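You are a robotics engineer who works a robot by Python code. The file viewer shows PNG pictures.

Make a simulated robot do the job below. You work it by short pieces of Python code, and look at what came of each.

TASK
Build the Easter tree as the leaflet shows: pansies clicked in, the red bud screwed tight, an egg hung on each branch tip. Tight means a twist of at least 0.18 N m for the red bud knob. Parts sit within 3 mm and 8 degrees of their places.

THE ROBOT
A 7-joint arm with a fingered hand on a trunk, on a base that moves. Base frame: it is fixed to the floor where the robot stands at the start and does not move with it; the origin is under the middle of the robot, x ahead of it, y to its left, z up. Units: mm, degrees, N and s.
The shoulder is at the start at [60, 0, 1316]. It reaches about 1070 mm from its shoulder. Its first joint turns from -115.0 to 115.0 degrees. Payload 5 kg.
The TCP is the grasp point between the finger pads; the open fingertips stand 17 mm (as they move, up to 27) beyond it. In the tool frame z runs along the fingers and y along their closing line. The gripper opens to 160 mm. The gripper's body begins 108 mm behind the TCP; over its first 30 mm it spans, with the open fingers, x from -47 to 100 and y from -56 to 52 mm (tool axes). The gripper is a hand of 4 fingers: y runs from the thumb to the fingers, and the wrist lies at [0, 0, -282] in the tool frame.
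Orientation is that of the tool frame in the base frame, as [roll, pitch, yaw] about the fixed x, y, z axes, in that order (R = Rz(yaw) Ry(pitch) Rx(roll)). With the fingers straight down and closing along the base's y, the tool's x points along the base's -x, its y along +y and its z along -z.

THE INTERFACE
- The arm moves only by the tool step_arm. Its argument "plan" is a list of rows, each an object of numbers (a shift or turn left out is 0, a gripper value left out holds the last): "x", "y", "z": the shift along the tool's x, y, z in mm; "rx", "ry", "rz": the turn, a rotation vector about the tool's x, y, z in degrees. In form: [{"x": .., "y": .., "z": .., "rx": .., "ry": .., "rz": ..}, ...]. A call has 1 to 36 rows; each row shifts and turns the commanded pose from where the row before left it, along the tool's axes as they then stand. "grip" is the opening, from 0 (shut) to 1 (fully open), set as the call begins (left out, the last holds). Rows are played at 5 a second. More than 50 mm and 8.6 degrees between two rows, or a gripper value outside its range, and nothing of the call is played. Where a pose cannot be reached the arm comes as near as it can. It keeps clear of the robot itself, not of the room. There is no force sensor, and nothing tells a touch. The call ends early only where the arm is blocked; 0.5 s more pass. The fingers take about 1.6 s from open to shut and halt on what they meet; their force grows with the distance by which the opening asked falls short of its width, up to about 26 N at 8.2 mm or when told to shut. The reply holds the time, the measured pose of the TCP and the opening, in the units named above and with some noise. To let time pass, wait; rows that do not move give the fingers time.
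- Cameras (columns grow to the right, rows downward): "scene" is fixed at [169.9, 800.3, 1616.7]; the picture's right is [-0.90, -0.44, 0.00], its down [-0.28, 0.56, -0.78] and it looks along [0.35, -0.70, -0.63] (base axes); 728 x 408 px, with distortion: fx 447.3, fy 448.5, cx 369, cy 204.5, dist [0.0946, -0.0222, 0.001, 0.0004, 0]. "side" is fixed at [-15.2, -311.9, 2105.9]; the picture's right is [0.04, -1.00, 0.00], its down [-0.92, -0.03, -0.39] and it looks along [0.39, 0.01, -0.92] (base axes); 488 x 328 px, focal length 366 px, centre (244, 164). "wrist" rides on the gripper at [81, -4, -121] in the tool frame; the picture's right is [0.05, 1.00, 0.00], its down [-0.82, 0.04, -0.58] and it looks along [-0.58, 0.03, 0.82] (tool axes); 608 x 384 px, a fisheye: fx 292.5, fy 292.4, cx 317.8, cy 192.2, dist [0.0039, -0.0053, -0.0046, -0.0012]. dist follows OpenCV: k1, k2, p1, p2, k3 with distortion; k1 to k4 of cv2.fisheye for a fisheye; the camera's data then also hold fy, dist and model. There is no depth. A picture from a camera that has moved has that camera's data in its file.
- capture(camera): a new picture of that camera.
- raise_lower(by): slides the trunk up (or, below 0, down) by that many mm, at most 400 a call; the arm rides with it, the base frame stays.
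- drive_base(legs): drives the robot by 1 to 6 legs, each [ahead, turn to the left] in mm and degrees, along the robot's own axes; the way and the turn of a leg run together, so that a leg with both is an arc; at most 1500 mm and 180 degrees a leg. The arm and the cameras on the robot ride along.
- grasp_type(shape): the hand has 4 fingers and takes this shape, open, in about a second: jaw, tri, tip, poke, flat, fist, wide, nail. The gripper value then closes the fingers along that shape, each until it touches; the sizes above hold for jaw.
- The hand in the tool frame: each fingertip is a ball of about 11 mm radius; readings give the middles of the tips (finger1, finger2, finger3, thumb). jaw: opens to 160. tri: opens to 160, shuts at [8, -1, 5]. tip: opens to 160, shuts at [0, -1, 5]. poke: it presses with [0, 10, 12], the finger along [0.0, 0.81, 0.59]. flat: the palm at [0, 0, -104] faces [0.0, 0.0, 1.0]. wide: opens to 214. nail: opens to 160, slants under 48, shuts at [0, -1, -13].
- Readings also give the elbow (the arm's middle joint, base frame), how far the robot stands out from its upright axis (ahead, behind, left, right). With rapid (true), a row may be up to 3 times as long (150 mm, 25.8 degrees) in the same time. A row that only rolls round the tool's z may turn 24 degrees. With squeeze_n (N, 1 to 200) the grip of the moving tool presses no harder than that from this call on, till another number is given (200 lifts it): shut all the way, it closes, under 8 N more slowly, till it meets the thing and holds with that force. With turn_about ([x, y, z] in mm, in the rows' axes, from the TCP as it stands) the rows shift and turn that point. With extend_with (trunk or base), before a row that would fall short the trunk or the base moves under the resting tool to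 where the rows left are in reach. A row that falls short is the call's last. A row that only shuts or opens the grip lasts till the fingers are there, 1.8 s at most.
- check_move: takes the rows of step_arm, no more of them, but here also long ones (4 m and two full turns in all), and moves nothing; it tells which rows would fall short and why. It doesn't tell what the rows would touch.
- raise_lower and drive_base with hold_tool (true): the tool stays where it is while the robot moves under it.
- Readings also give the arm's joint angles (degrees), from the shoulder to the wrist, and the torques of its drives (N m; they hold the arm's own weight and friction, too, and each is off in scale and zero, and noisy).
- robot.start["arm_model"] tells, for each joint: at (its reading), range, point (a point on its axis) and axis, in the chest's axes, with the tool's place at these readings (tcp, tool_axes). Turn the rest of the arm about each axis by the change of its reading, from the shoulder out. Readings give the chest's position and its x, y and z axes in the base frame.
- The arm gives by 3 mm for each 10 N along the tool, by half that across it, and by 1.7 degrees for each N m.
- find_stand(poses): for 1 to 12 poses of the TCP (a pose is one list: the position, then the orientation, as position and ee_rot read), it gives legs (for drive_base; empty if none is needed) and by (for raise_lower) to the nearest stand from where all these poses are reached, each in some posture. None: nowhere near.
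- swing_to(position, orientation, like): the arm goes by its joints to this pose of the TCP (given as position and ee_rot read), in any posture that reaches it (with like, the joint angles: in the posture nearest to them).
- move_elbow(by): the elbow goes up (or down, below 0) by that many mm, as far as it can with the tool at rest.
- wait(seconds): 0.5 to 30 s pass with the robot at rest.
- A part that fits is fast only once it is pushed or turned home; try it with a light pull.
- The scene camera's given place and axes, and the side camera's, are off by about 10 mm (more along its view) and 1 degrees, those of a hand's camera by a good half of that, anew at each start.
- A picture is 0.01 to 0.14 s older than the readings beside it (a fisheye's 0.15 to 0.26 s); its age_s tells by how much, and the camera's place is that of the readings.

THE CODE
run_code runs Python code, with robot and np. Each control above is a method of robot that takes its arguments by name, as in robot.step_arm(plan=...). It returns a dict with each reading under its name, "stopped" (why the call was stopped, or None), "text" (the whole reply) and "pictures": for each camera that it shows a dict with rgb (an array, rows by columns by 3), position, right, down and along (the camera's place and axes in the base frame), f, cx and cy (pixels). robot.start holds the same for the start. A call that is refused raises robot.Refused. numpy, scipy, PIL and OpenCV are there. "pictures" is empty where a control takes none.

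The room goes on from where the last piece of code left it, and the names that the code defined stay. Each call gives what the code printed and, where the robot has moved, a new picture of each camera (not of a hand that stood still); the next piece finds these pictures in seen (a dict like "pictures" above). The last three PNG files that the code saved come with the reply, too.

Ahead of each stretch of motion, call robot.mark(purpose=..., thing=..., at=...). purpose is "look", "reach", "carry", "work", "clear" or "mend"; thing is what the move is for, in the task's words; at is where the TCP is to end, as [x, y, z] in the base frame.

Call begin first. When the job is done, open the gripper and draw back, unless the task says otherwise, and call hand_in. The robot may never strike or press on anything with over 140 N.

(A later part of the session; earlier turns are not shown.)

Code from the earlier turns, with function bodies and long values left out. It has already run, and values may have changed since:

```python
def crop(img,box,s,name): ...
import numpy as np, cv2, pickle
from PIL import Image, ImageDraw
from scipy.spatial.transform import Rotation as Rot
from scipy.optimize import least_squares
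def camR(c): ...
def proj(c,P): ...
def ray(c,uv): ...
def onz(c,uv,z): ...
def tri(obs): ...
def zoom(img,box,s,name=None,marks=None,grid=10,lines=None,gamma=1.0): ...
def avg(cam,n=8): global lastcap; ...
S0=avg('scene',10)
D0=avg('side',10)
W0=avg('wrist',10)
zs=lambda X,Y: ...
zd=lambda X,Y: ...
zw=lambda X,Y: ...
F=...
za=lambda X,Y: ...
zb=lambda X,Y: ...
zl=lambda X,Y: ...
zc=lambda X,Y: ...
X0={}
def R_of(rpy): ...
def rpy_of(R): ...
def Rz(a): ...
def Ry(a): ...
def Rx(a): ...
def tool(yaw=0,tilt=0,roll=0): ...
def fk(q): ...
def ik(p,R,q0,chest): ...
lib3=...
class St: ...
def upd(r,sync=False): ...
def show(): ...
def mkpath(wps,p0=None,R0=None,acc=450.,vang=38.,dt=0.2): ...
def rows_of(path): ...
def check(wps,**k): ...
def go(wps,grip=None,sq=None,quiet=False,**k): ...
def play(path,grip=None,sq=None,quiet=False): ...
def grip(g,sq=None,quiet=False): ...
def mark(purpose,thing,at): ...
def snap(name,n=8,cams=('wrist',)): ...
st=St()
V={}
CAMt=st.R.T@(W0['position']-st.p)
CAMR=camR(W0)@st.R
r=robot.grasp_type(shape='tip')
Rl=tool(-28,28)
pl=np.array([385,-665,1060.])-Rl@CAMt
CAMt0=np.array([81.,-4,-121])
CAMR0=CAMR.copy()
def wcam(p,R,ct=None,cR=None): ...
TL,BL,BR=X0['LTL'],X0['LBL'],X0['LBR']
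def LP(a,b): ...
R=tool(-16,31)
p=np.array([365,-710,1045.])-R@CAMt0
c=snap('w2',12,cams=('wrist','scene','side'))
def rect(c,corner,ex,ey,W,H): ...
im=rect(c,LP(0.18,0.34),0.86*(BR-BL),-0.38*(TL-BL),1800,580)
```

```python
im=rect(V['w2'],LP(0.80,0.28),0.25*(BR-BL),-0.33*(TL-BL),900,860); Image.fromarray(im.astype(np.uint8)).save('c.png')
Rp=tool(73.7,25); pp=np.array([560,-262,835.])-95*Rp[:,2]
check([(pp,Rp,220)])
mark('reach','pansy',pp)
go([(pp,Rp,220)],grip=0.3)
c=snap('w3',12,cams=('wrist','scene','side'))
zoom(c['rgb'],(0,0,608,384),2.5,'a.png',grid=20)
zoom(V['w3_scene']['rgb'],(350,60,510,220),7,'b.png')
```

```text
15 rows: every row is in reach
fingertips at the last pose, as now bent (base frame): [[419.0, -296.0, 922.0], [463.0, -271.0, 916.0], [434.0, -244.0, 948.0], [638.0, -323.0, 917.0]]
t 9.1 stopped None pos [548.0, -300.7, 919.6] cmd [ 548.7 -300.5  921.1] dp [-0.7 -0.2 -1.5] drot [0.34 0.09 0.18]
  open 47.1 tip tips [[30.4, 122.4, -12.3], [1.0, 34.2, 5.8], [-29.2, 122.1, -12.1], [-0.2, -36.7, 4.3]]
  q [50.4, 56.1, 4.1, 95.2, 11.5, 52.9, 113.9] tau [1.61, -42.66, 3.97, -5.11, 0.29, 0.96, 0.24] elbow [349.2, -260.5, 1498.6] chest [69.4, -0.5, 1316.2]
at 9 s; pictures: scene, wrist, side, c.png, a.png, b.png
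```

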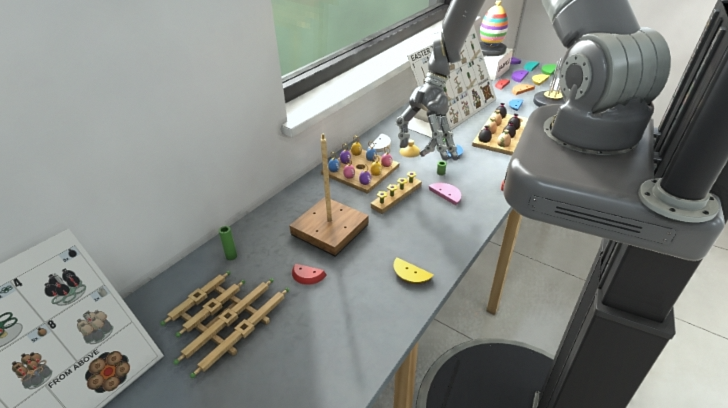

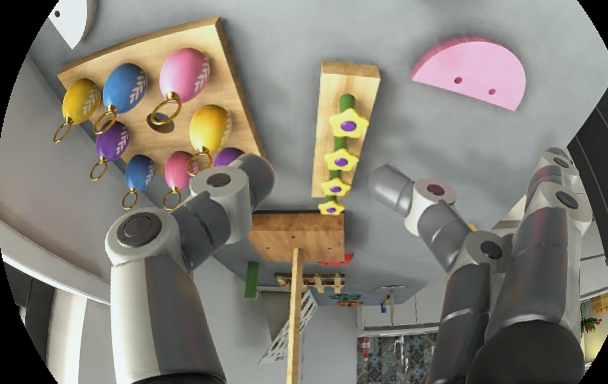

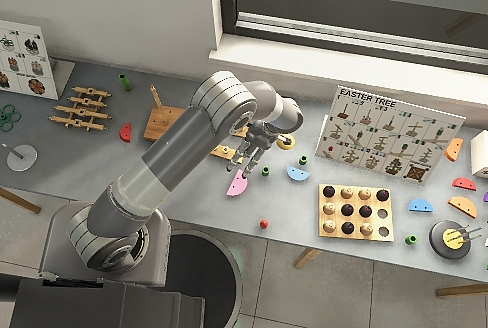

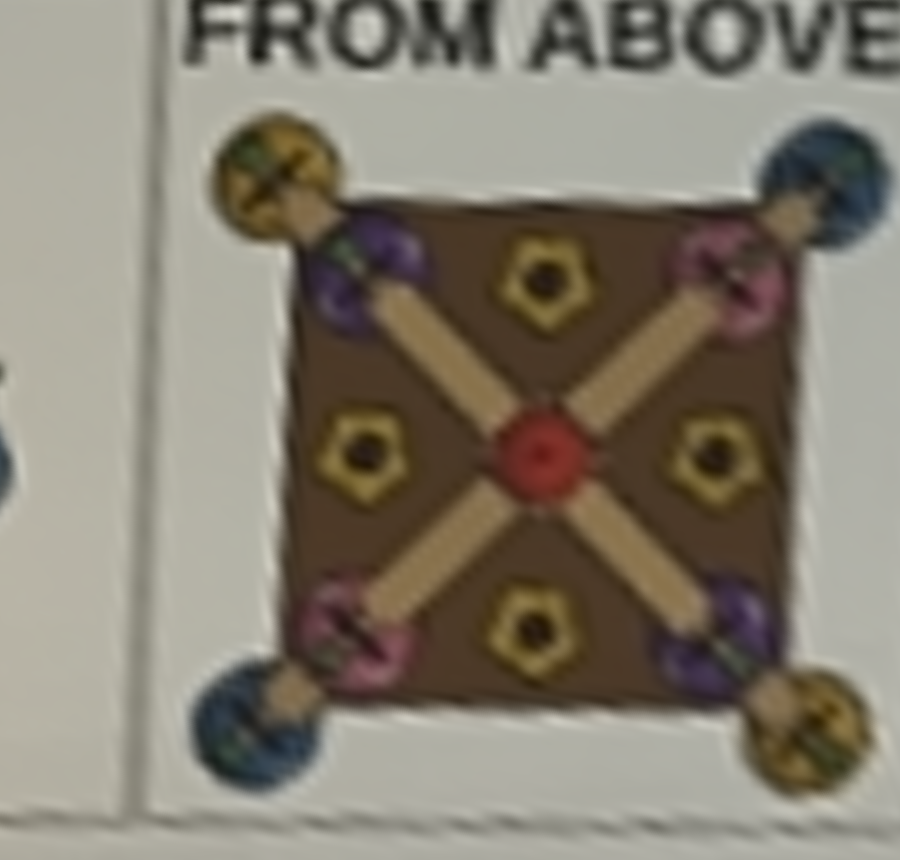

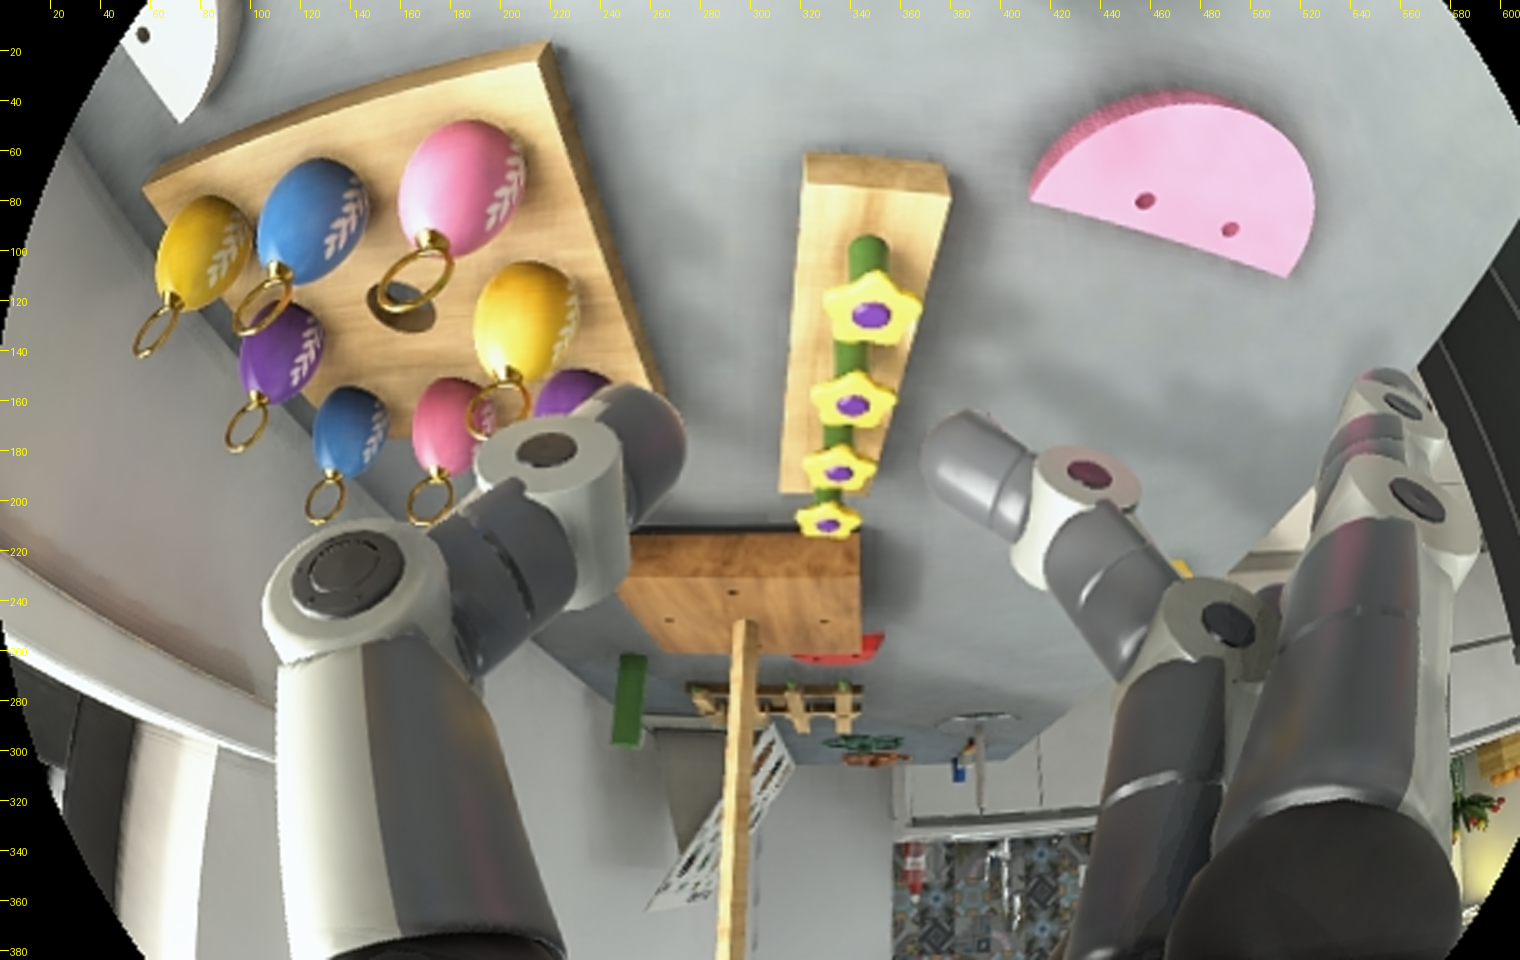

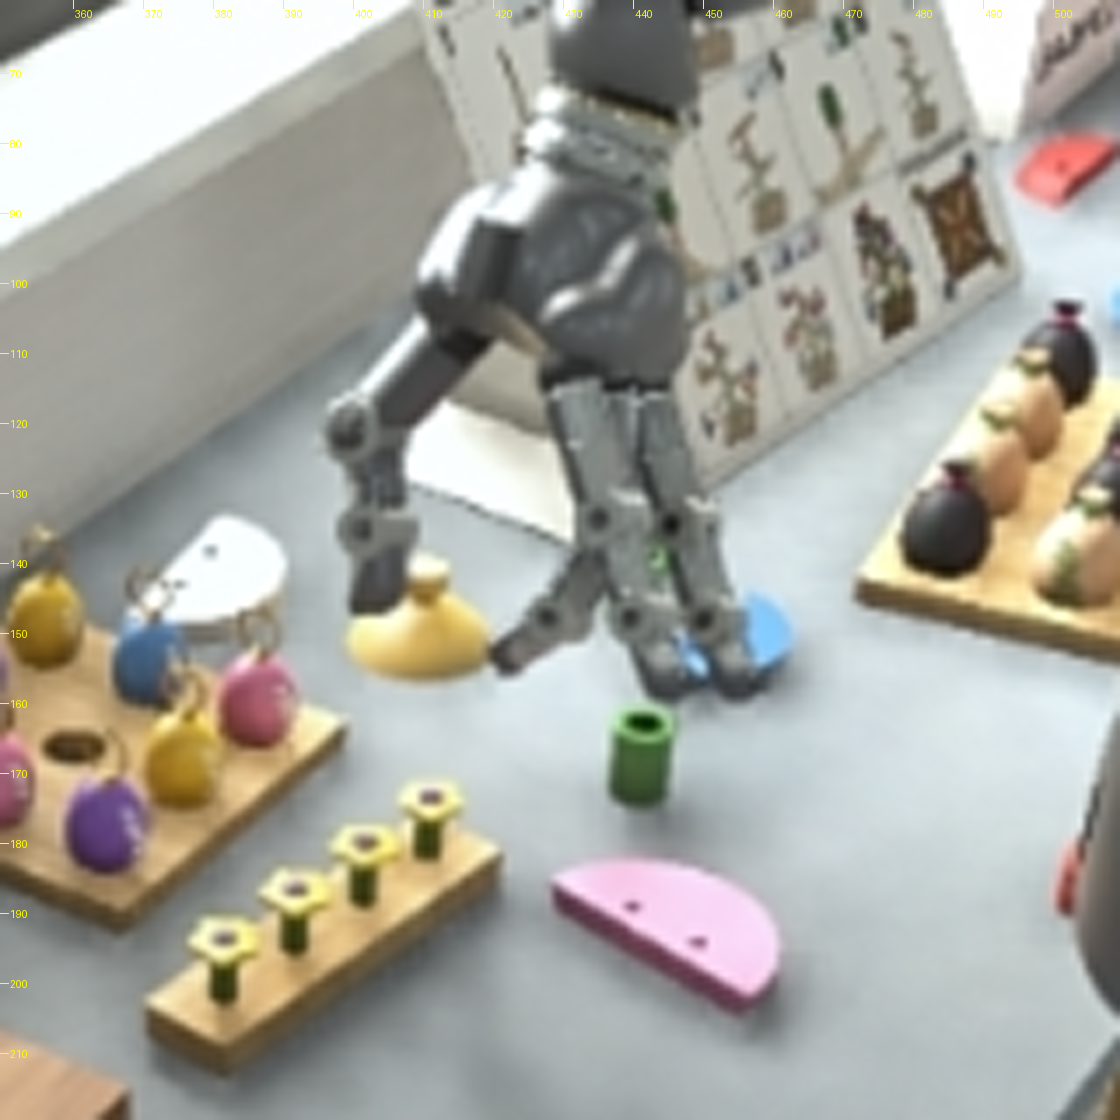

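```python
lib4 = r'''
from scipy import ndimage as ndi
def blob(img,uv,r,mode='dark',thr=0.45,up=4):
    u,v=uv
    for it in range(3):
        h=int(np.ceil(r*1.9+2)); x0=int(round(u))-h; y0=int(round(v))-h
        if x0<0 or y0<0 or x0+2*h+1>img.shape[1] or y0+2*h+1>img.shape[0]: return None
        sub=img[y0:y0+2*h+1,x0:x0+2*h+1].astype(np.float32)
        big=cv2.resize(sub,None,fx=up,fy=up,interpolation=cv2.INTER_CUBIC)
        R_,G_,B_=big[...,0],big[...,1],big[...,2]
        s={'dark':lambda:-(0.3*R_+0.59*G_+0.11*B_),'purple':lambda:-G_,'green':lambda:G_-0.5*(R_+B_),'red':lambda:R_-G_,'bright':lambda:0.3*R_+0.59*G_+0.11*B_}[mode]()
        yy,xx=np.mgrid[:s.shape[0],:s.shape[1]]; X=x0+(xx+.5)/up-.5; Y=y0+(yy+.5)/up-.5
        d=np.hypot(X-u,Y-v)
        bg=np.median(s[(d>r*1.15+0.7)&(d<r*1.5+1.5)]); inn=d<r*0.8+1.0
        pk=s[inn].max(); i=np.argmax(np.where(inn,s,-1e9))
        m=(s>bg+thr*(pk-bg))&(d<r*1.6+1.5); lab,_=ndi.label(m); m=lab==lab.flat[i]
        w=np.clip((s-bg)/(pk-bg+1e-6)-thr,0,0.2)*m
        if w.sum()<=0: return None
        u,v=(w*X).sum()/w.sum(),(w*Y).sum()/w.sum()
    return np.array([u,v])
def sheet(items,name,half=10,s=6,cols=10):
    """items: (img,uv,label,[extra marks])"""
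    T=(2*half+1)*s; rows=(len(items)+cols-1)//cols
    out=Image.new('RGB',(cols*T,rows*T))
    for i,it in enumerate(items):
        img,uv,lab=it[:3]; u,v=int(round(uv[0])),int(round(uv[1]))
        pad=np.pad(img,((half+50,)*2,(half+50,)*2,(0,0))); o=half+50
        im=zoom(pad,(u-half+o,v-half+o,u+half+1+o,v+half+1+o),s,marks=[(uv[0]+o,uv[1]+o)],grid=0,lines=[np.array(L)+o for L in it[3]] if len(it)>3 else None)
        ImageDraw.Draw(im).text((2,2),lab,fill=(255,255,0)); out.paste(im,((i%cols)*T,(i//cols)*T))
    out.save(name)
def pose_of(v):
    # mean of the reading and the reading behind the picture
    Rc=camR(v).T@CAMRN; pc=v['position']-Rc@CAMtN
    R=Rot.from_matrix([v['tR'],Rc]).mean().as_matrix()
    return 0.5*(v['tp']+pc),R
'''
open('lib4.py','w').write(lib4); exec(lib4)
for k in ['w0','w1','w2','w3']:
    v=V[k]; print(k,(v['tR'].T@(v['position']-v['tp'])).round(2),np.degrees(Rot.from_matrix(camR(v)@v['tR']@CAMR0.T).as_rotvec()).round(2))
zoom(V['w1_scene']['rgb'],(370,50,620,300),5.5,'a.png')
zoom(V['w2']['rgb'],(0,0,608,384),2.5,'b.png',grid=20)
zoom(V['w1']['rgb'],(0,90,480,384),3.2,'c.png',grid=20)
```

```text
w0 [  81.7   -6.  -121.9] [-0. -0. -0.]
w1 [  82.51   -3.96 -121.5 ] [ 0.06 -0.15 -0.14]
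w2 [  80.23   -6.9  -120.67] [ 0.08 -0.31 -0.12]
w3 [  80.4    -4.13 -122.41] [-0.09 -0.05 -0.1 ]
at 9 s; pictures: a.png, b.png, c.png
```

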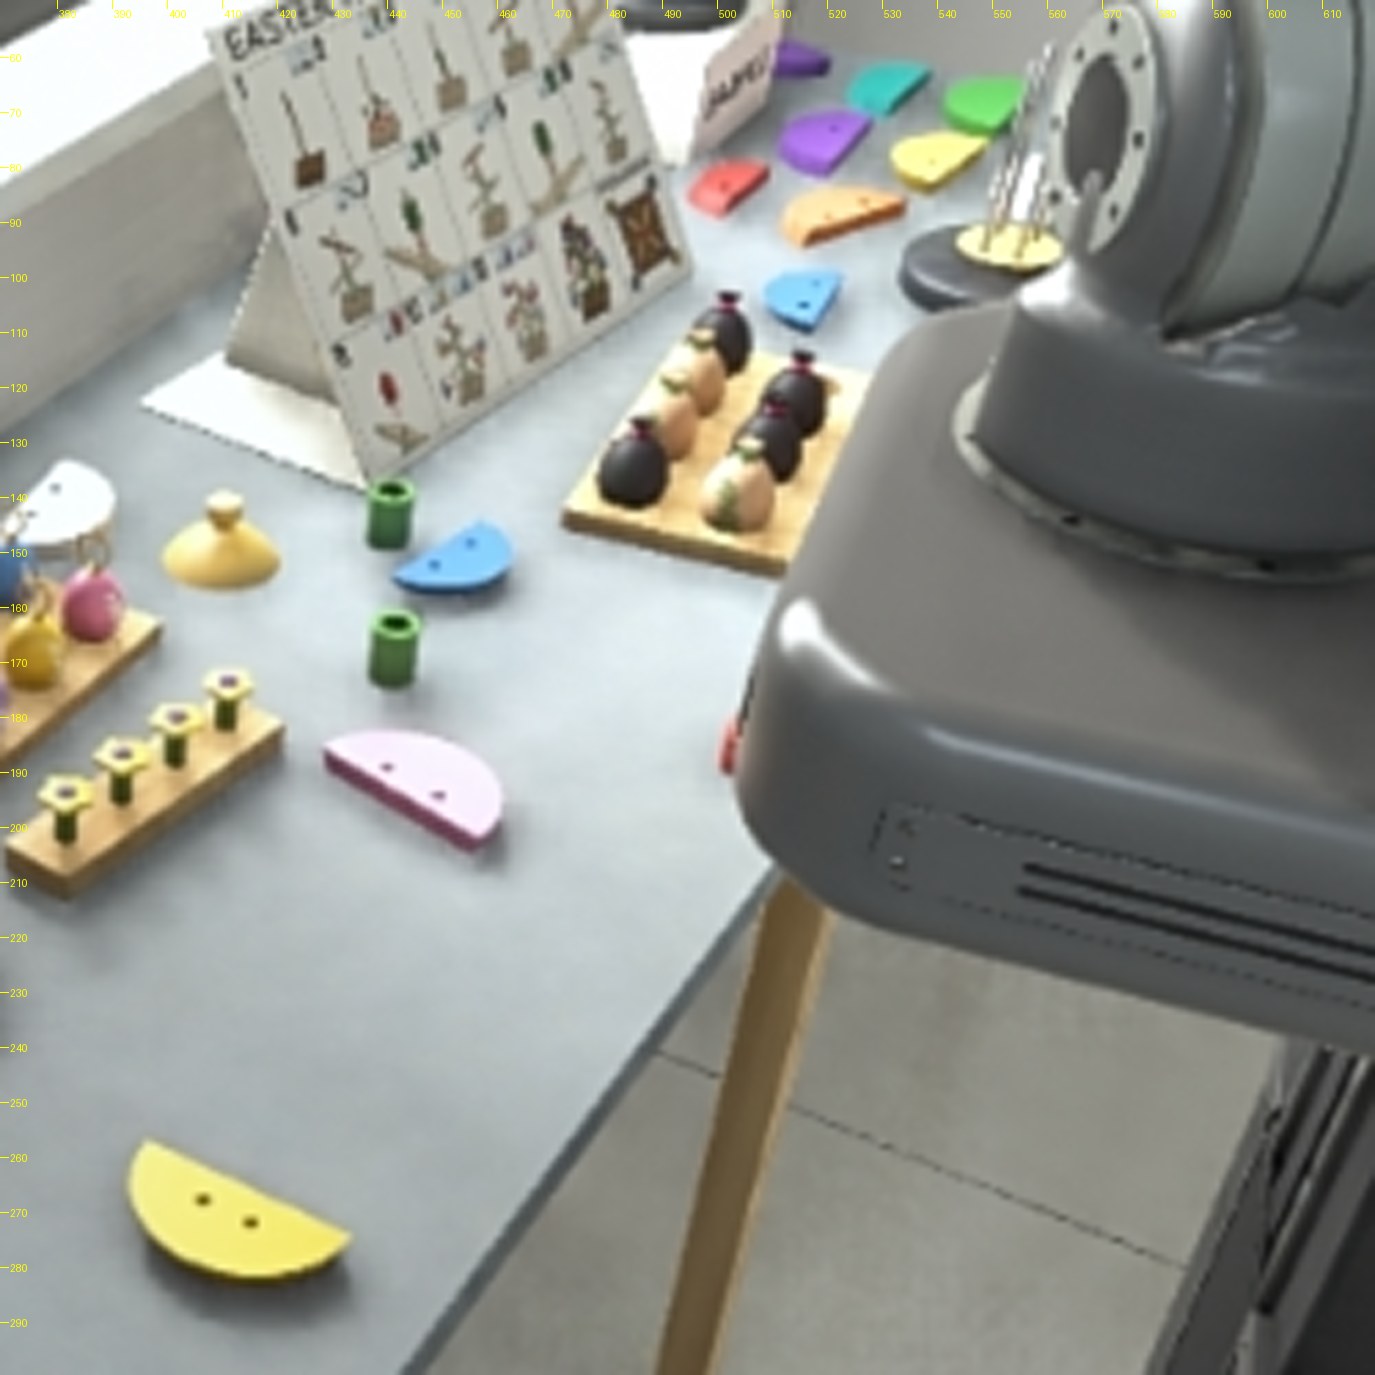

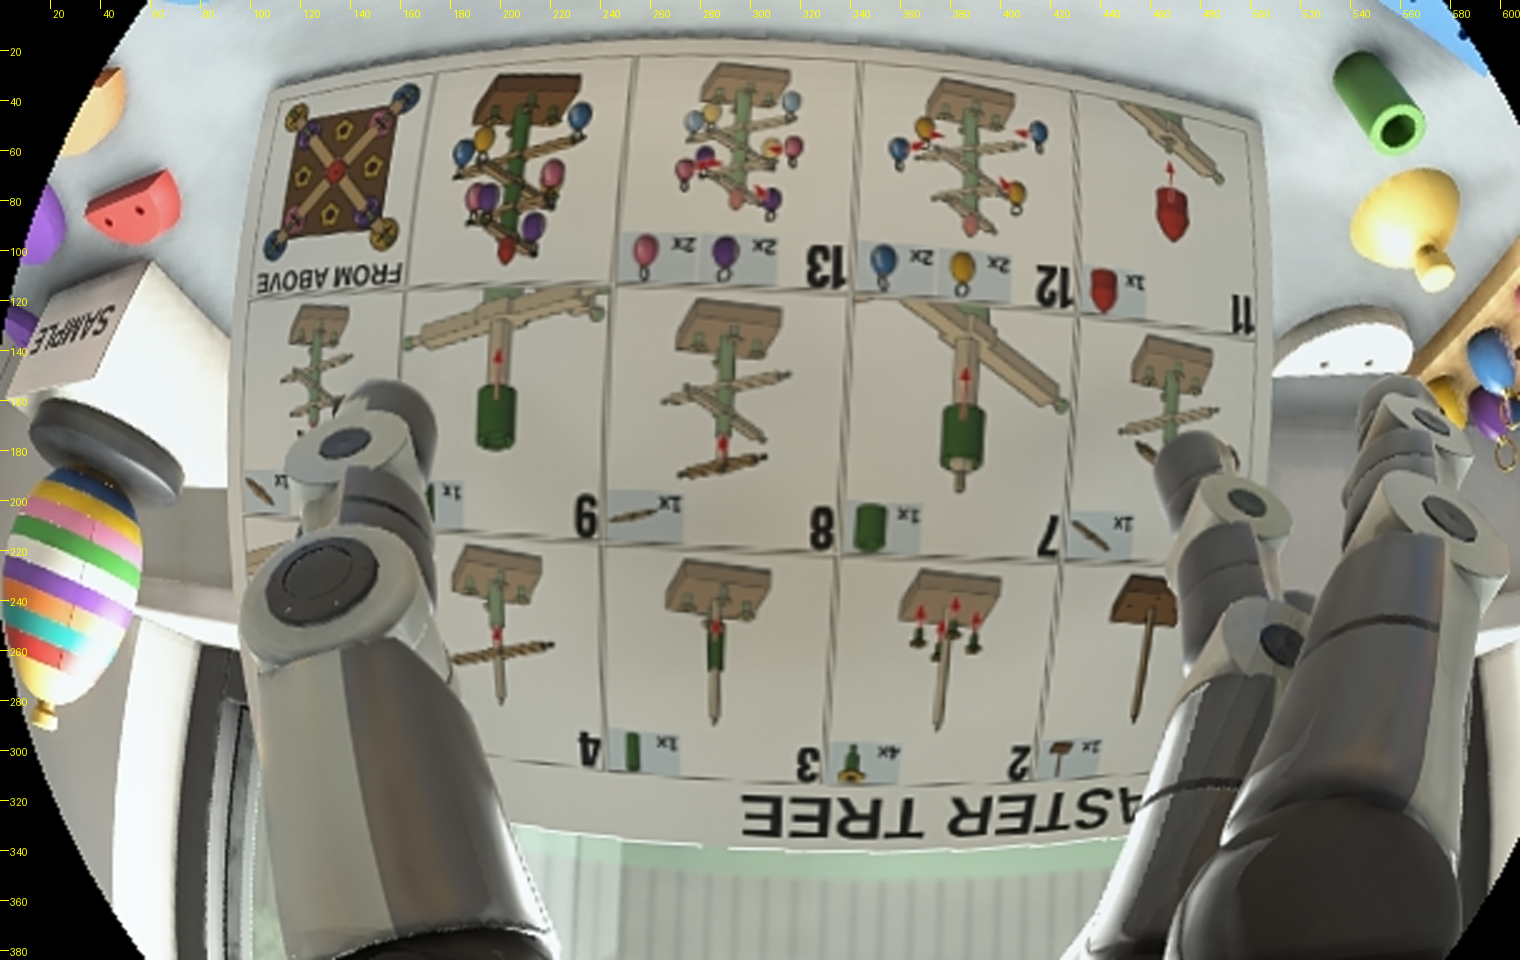

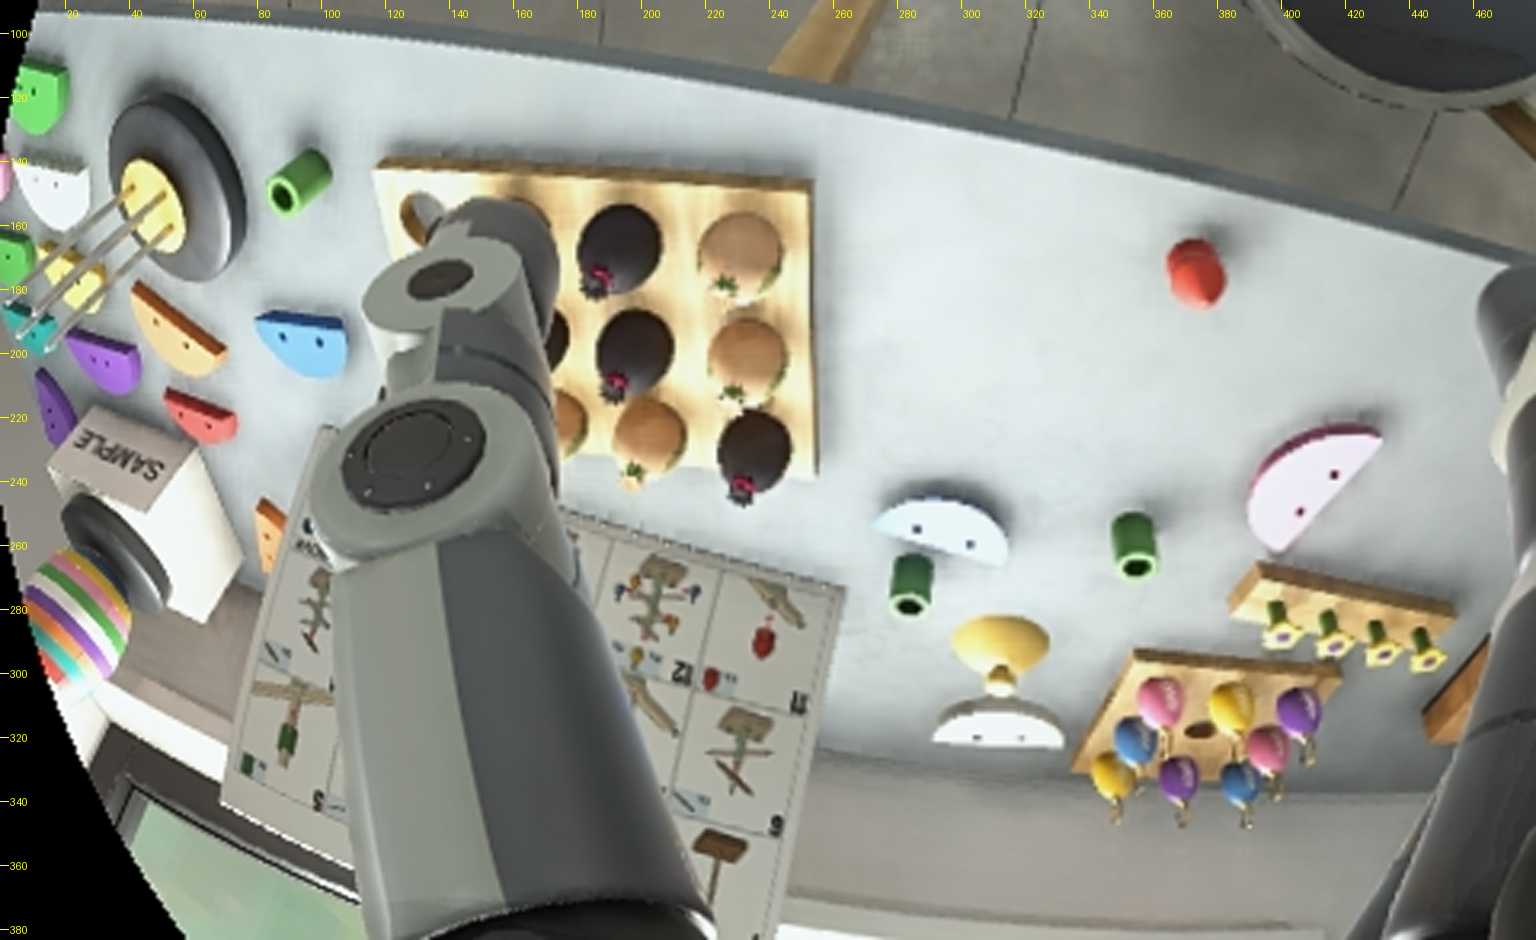

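```python
z25=lambda X,Y:((X+.5)/2.5-.5,(Y+.5)/2.5-.5)
z1=lambda X,Y:((X+.5)/3.2-.5,90+(Y+.5)/3.2-.5)
zS=lambda X,Y:(370+(X+.5)/5.5-.5,50+(Y+.5)/5.5-.5)
IM={'S':S0['rgb'],'D':D0['rgb']}
for k in ['w0','w1','w2','w3']: IM[k]=V[k]['rgb']
OBS={}; items=[]
def addobs(n,view,uv,r=1.3,mode='dark',img=None,sig=None):
    img=IM[view] if img is None else img
    q=blob(img,uv,r,mode) if mode else np.array(uv,float)
    if q is None: print('skip',n,view); return
    OBS.setdefault(n,{})[view]=(q,sig or (0.25 if mode else 0.6)); items.append((img,q,n+' '+view))
nm={id(S0):'S',id(D0):'D',id(W0):'w0'}
for k,o in F.items():
    for c,uv in o:
        vw=nm[id(c)]
        if k in('hN','hE','hS','hW','pk1','pk2','bl1','bl2'): addobs(k,vw,uv,1.3)
        elif k in('p1','p2','p3','p4'): addobs(k,vw,uv,1.8,'purple',sig=0.4)
        elif k in('s1','s2','s3','sL','A0','B0','C0','D0'): addobs(k,vw,uv,2.6 if k[0]=='s' else 2.2)
        elif k in('A1','A2','B1','B2','C1','C2','D1','D2'): addobs(k,vw,uv,2.0 if vw=='S' else 1.2,'green',sig=0.4)
        elif k=='top': addobs(k,vw,uv,mode=None)
for n,XY in dict(pk1=(1300,511),pk2=(1334,475),bl1=(970,544),bl2=(917,529),wh1=(1021,738),wh2=(977,737),b21=(319,343),b22=(283,337),r21=(204,423),r22=(182,415),o1=(186,346),o2=(156,323)).items(): addobs(n,'w1',z1(*XY),1.3)
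for n,XY in dict(p1=(1428,661),p2=(1383,654),p3=(1335,647),p4=(1283,637)).items(): addobs(n,'w1',z1(*XY),1.8,'purple',sig=0.4)
for n,XY in dict(s1=(1136,567),s2=(909,605),s3=(282,195)).items(): addobs(n,'w1',z1(*XY),3.2)
for n,XY in dict(wh1=(1370,362),wh2=(1325,364),r21=(140,211),r22=(108,222)).items(): addobs(n,'w2',z25(*XY),1.8)
addobs('s2','w2',z25(1398,128),6.5,sig=0.5)
for n,XY in dict(pk1=(1145,201),pk2=(1230,229),wh1=(143,35)).items(): addobs(n,'w3',z25(*XY),3.4)
for n,XY in dict(hE=(732,592),hN=(669,620),hS=(824,621)).items(): addobs(n,'w3',z25(*XY),1.5)
for n,XY,r in [('p4',(871,315),6.5),('p3',(853,404),5.5),('p2',(839,473),4.5),('p1',(828,524),4)]: addobs(n,'w3',z25(*XY),r,'purple',sig=0.6)
for n,XY in dict(wh1=(1251,267),wh2=(1296,267),rd1=(482,337),rd2=(482,377)).items(): addobs(n,'D',zd(*XY),1.1)
for n,XY in dict(b21=(774,924),b22=(844,930),r21=(1091,759),r22=(1160,774),o1=(1080,906),o2=(1144,946)).items(): addobs(n,'D',zb(*XY),1.1)
for n,XY in dict(wh2=(55,488),b21=(804,305),b22=(817,286)).items(): addobs(n,'S',zS(*XY),1.1)
for n,XY in dict(rd1=(1053,376),rd2=(1151,398)).items(): addobs(n,'S',za(*XY),1.4)
sheet(items,'a.png',half=9,s=6,cols=13); print(len(items))
```

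```text
118
at 9 s; pictures: a.png
```

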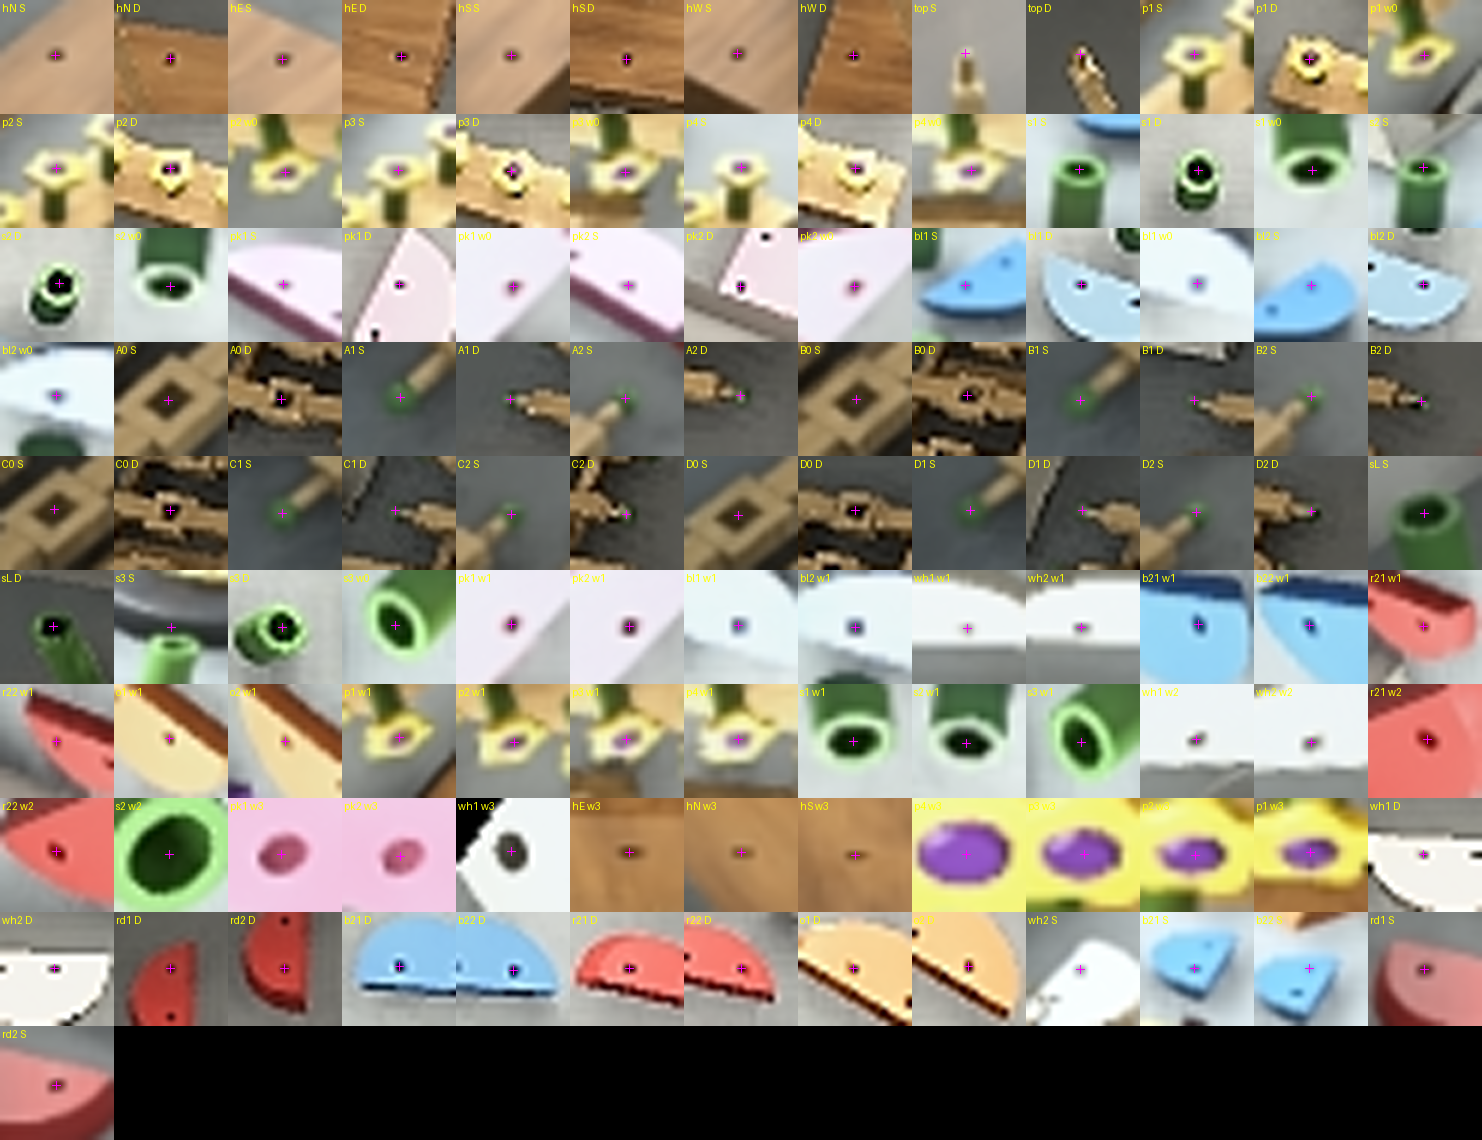

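```python
del OBS['s3']['S']
CAMtN=np.array([81.,-4.5,-121.4])
CAMRN=Rot.from_matrix([camR(V[k])@V[k]['tR'] for k in ['w0','w1','w2','w3']]).mean().as_matrix()
lib5 = r'''
from scipy.sparse import lil_matrix
def rv(d): return Rot.from_rotvec(np.radians(d)).as_matrix()
def fixcam(c0,d):
    c={k:v for k,v in c0.items() if k!='rgb'}; M=camR(c0)@rv(d[3:]).T
    c.update(position=c0['position']+d[:3],right=M[0],down=M[1],along=M[2]); return c
def prior_pose(v):
    p,R=pose_of(v)
    if v.get('free',True) :
        p=0.75*p+0.25*v['cp']; R=Rot.from_matrix([R,v['cR']]).mean([0.8,0.2]).as_matrix()
    return p,R
def BA(views=None,groups=(),toolobs=(),verbose=True,extra=None):
    global CAL,PT,CAM,MT,MR
    names=[n for n in OBS if len(OBS[n])>=2]
    wv=sorted({v for n in names for v in OBS[n] if v not in('S','D')})
    pri={k:prior_pose(V[k]) for k in wv}
    def cams(x):
        C={'S':fixcam(S0,x[0:6]),'D':fixcam(D0,x[6:12])}
        ct=CAMtN+x[12:15]; cR=CAMRN@rv(x[15:18]).T
        for i,k in enumerate(wv):
            d=x[18+6*i:24+6*i]; C[k]=wcam(pri[k][0]+d[:3],rv(d[3:])@pri[k][1],ct,cR)
        return C,ct,cR
    nb=18+6*len(wv); x0=np.zeros(nb+3*len(names)); x0[:18]=CAL['x'] if 'x' in CAL else 0
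    C,_,_=cams(x0)
    for j,n in enumerate(names): x0[nb+3*j:nb+3*j+3]=tri([(C[v],o[0]) for v,o in OBS[n].items()])[0]
    byv={v:[(j,OBS[n][v]) for j,n in enumerate(names) if v in OBS[n]] for v in C}
    byv={v:(np.array([j for j,_ in L]),np.array([o[0] for _,o in L]),np.array([o[1] for _,o in L])) for v,L in byv.items() if L}
    sig=np.r_[[12]*3,[1]*3,[12]*3,[1]*3,[5]*3,[.6]*3,np.tile([.55]*3+[.08]*3,len(wv))]
    def res(x):
        C,ct,cR=cams(x); P=x[nb:].reshape(-1,3); r=[x[:nb]/sig]
        for v,(J,U,S) in byv.items():
            e=((proj(C[v],P[J])-U)/S[:,None]).ravel(); r.append(np.sign(e)*np.sqrt(2*4*(np.sqrt(1+e*e/4)-1)))
        for g in groups:
            z=np.array([P[names.index(n),2] for n in g if n in names]); r.append((z-z.mean())/0.2)
        c0=wcam(np.zeros(3),np.eye(3),ct,cR)
        for Pt,uv,s in toolobs: r.append((proj(c0,Pt)[0]-uv)/s)
        if extra: r.append(extra({n:P[j] for j,n in enumerate(names)}))
        return np.concatenate(r)
    s=least_squares(res,x0,method='trf',x_scale='jac'); x=s.x
    CAM,MT,MR=cams(x); PT={n:x[nb+3*j:nb+3*j+3] for j,n in enumerate(names)}
    cov=np.linalg.inv(s.jac.T@s.jac); sd=np.sqrt(np.diag(cov)); CAL['x']=x[:18].copy()
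    CAL['sd']={n:sd[nb+3*j:nb+3*j+3] for j,n in enumerate(names)}
    CAL['pose']={k:(pri[k][0]+x[18+6*i:21+6*i],rv(x[21+6*i:24+6*i])@pri[k][1]) for i,k in enumerate(wv)}
    print('cost',round(s.cost,1),'n',len(s.fun)-len(x),'mount',MT.round(2),x[15:18].round(2),'sd',sd[12:18].round(2))
    if verbose:
        print('S',x[:6].round(2),'D',x[6:12].round(2))
        for i,k in enumerate(wv): print(k,x[18+6*i:24+6*i].round(2))
    for n in names:
        for v,o in OBS[n].items():
            e=proj(CAM[v],PT[n])[0]-o[0]
            if np.abs(e).max()>3*o[1]: print('  outlier',n,v,e.round(2))
def camof(k):
    if k in CAM: return CAM[k]
    p,R=prior_pose(V[k]); return wcam(p,R,MT,MR)
def toolcam(): return wcam(np.zeros(3),np.eye(3),MT,MR)
def circ(c,r,n=(0,0,1),m=40):
    n=np.array(n,float); n/=np.linalg.norm(n); a=np.cross(n,[1,0,0] if abs(n[0])<.9 else [0,1,0]); a/=np.linalg.norm(a); b=np.cross(n,a)
    t=np.linspace(0,2*np.pi,m+1)[:,None]; return np.array(c)+r*(np.cos(t)*a+np.sin(t)*b)
def ballo(cam,c,r):
    d=np.array(c)-cam['position']; L=np.linalg.norm(d); return proj(cam,circ(np.array(c)-d*(r/L)**2,r*np.sqrt(1-(r/L)**2),d))
'''
open('lib5.py','w').write(lib5); exec(lib5)
CAL={}
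GR=[['hN','hE','hS','hW'],['p1','p2','p3','p4'],['s1','s2','s3'],['A0','B0','C0','D0'],['A1','A2','B1','B2','C1','C2','D1','D2'],['pk1','pk2'],['bl1','bl2'],['wh1','wh2']]
BA(groups=GR)
for n in PT: print(n,PT[n].round(1),CAL['sd'][n].round(1))
tc=toolcam()
for k,nme in (('w3','a.png'),('w2','b.png')):
    zoom(V[k]['rgb'],(100,120,608,260),3,nme,grid=20,lines=[ballo(tc,t,11) for t in V[k]['tips']])
```

```text
cost 19.6 n 146 mount [  81.81   -6.34 -119.11] [ 0.29  0.49 -0.69] sd [1.63 1.2  3.39 0.1  0.09 0.1 ]
S [ -6.57  -0.72 -10.34  -0.5   -0.56  -0.67] D [-13.07  -8.84  11.2    0.26   0.81   0.12]
w0 [ 0.13  0.1  -0.12  0.06 -0.   -0.02]
w1 [-0.22 -0.13 -0.03 -0.02 -0.03  0.05]
w2 [ 0.05  0.08 -0.   -0.06  0.05  0.07]
w3 [ 0.08 -0.03  0.15 -0.    0.04 -0.11]
hN [713.1  11.3 834.3] [1.6 2.3 4.1]
hE [653.7 -32.9 834.3] [1.3 2.  4.1]
hS [609.4  26.6 834.3] [1.2 2.2 4.1]
hW [668.7  70.8 834.3] [1.6 2.4 4.1]
top [ 661.2   16.7 1092.7] [2.3 2.6 3.8]
p1 [ 575.5 -133.6  845.2] [1.2 1.6 4.2]
p2 [ 562.6 -177.1  845.2] [1.2 1.4 4.2]
p3 [ 549.8 -220.7  845.2] [1.1 1.3 4.2]
p4 [ 537.1 -264.2  845.2] [1.1 1.1 4.2]
s1 [ 477.9 -376.1  834. ] [1.1 0.9 4.3]
s2 [ 528.7 -519.7  834.1] [1.2 0.9 4.3]
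pk1 [ 445.9 -270.9  811.7] [0.9 0.9 4.4]
pk2 [ 412.4 -257.1  811.7] [0.8 0.9 4.4]
bl1 [ 486.7 -481.7  812. ] [1.2 0.9 4.4]
bl2 [ 474.9 -515.8  812. ] [1.2 1.  4.4]
A0 [658.2 383.4 822.8] [1.8 3.7 4.3]
A1 [679.  508.4 818.1] [2.1 4.3 4.3]
A2 [636.4 258.  818.1] [1.8 3.2 4.3]
B0 [707.5 375.4 822.8] [1.9 3.7 4.3]
B1 [728.8 499.9 818.1] [2.2 4.3 4.3]
B2 [686.3 249.2 818.1] [1.9 3.3 4.3]
C0 [758.1 366.3 822.7] [2.1 3.7 4.3]
C1 [771.8 451.6 818.1] [2.3 4.2 4.3]
C2 [742.6 281.4 818.1] [2.1 3.5 4.3]
D0 [807.5 358.  822.7] [2.2 3.8 4.3]
D1 [821.7 443.4 818.1] [2.5 4.2 4.3]
D2 [792.7 272.7 818.1] [2.3 3.5 4.3]
sL [838.8 211.2 887.6] [2.3 3.2 4.1]
s3 [ 237.2 -892.3  834. ] [1.3 2.  4.3]
wh1 [ 735.2 -431.1  812.1] [1.8 1.1 4.3]
wh2 [ 735.2 -468.4  812.2] [1.9 1.1 4.3]
b21 [ 358.3 -927.2  812.1] [1.7 2.5 4.8]
b22 [ 356.7 -963.6  812.3] [1.7 2.7 4.8]
r21 [  455.6 -1108.8   813.3] [1.8 3.2 4.7]
r22 [  448.4 -1144.2   813.1] [1.8 3.4 4.7]
o1 [  373.9 -1088.2   812.6] [2.  3.3 4.9]
o2 [  353.2 -1117.4   813.3] [1.9 3.5 4.9]
rd1 [648.5 185.5 812.3] [1.7 2.9 4.4]
rd2 [612.6 180.  811.8] [1.6 2.8 4.4]
at 9 s; pictures: a.png, b.png
```

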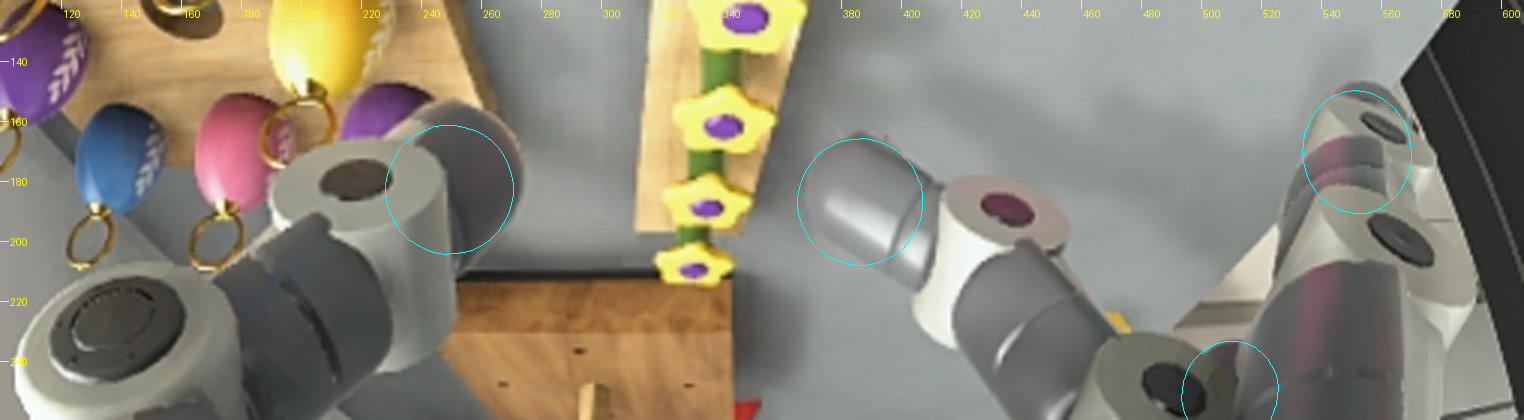

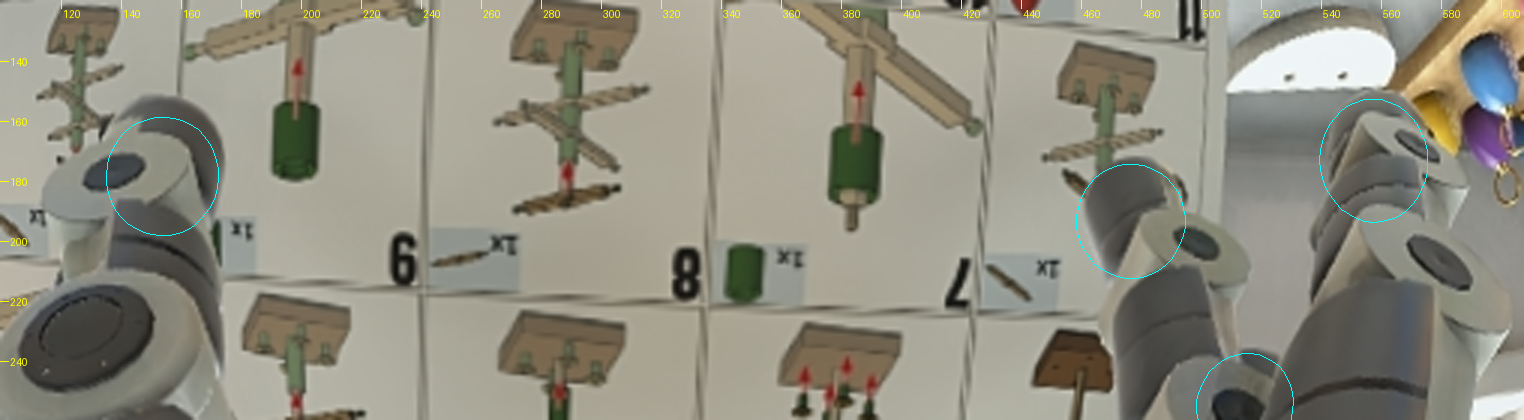

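```python
c=CAM['w3']
zoom(V['w3']['rgb'],(300,50,400,220),8,'a.png',grid=10)
for nme,o in {'rkA':[(CAM['w3'],z25(804,183)),(CAM['S'],zs(918,545)),(CAM['D'],zd(1075,465))],'rkB':[(CAM['w3'],z25(951,197)),(CAM['S'],zs(973,574)),(CAM['D'],zd(1058,512))],
 'rkC':[(CAM['S'],zs(657,795)),(CAM['D'],zd(834,443)),(CAM['w3'],z25(868,495))],'rkD':[(CAM['S'],zs(567,745)),(CAM['w3'],z25(780,492))],
 'rkB0':[(CAM['w3'],z25(946,165)),(CAM['S'],zs(972,606))],
 'trayA':[(CAM['w3'],z25(538,64)),(CAM['S'],zs(797,428)),(CAM['D'],zd(1153,397))],'trayA0':[(CAM['w3'],z25(549,41)),(CAM['S'],zs(797,445))],
 'bE':[(CAM['w3'],z25(860,576)),(CAM['S'],zs(547,848)),(CAM['D'],zd(760,417))],'bE0':[(CAM['w3'],z25(859,533)),(CAM['S'],zs(546,905))]}.items():
    X,e=tri(o); print(nme,X.round(1),e)
P=PT['p4']
L=[proj(c,circ(P+[0,0,dz],r)) for dz,r in [(0,4.5),(-2,13),(-24,5)]]
zoom(V['w3']['rgb'],(315,80,385,150),14,'b.png',grid=10,lines=L)
zoom(V['w2']['rgb'],(325,290,365,320),22,'c.png',grid=10)
```

```text
rkA [ 546.6 -295.   813.7] [array([ 6.7, -3.2]), array([-2.9, -1.5]), array([-0.1,  1.3])]
rkB [ 509.9 -282.2  814.8] [array([-1. , -1.1]), array([-0.1, -0.4]), array([-0.3,  0.4])]
rkC [ 562.  -105.5  815.8] [array([ 0.1, -0.2]), array([-0.2,  0.3]), array([-0.8, -0.2])]
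rkD [ 603.2 -116.5  816.1] [array([-0.1, -0.1]), array([ 0.2, -0.1])]
rkB0 [ 508.8 -281.8  798.7] [array([ 0.1, -0. ]), array([-0., -0.])]
trayA [ 613.  -353.4  811. ] [array([ 0.1, -1.6]), array([-0.3, -0.4]), array([-0.3,  0.3])]
trayA0 [ 612.1 -354.4  801. ] [array([ 0.2, -0.1]), array([-0., -0.])]
bE [575.5 -46.7 832.3] [array([-0.9, -1.5]), array([ 0.5, -0.7]), array([-0.7,  0.1])]
bE0 [575.5 -43.4 806.4] [array([-0.4,  0.2]), array([0.2, 0.1])]
at 9 s; pictures: a.png, b.png, c.png
```

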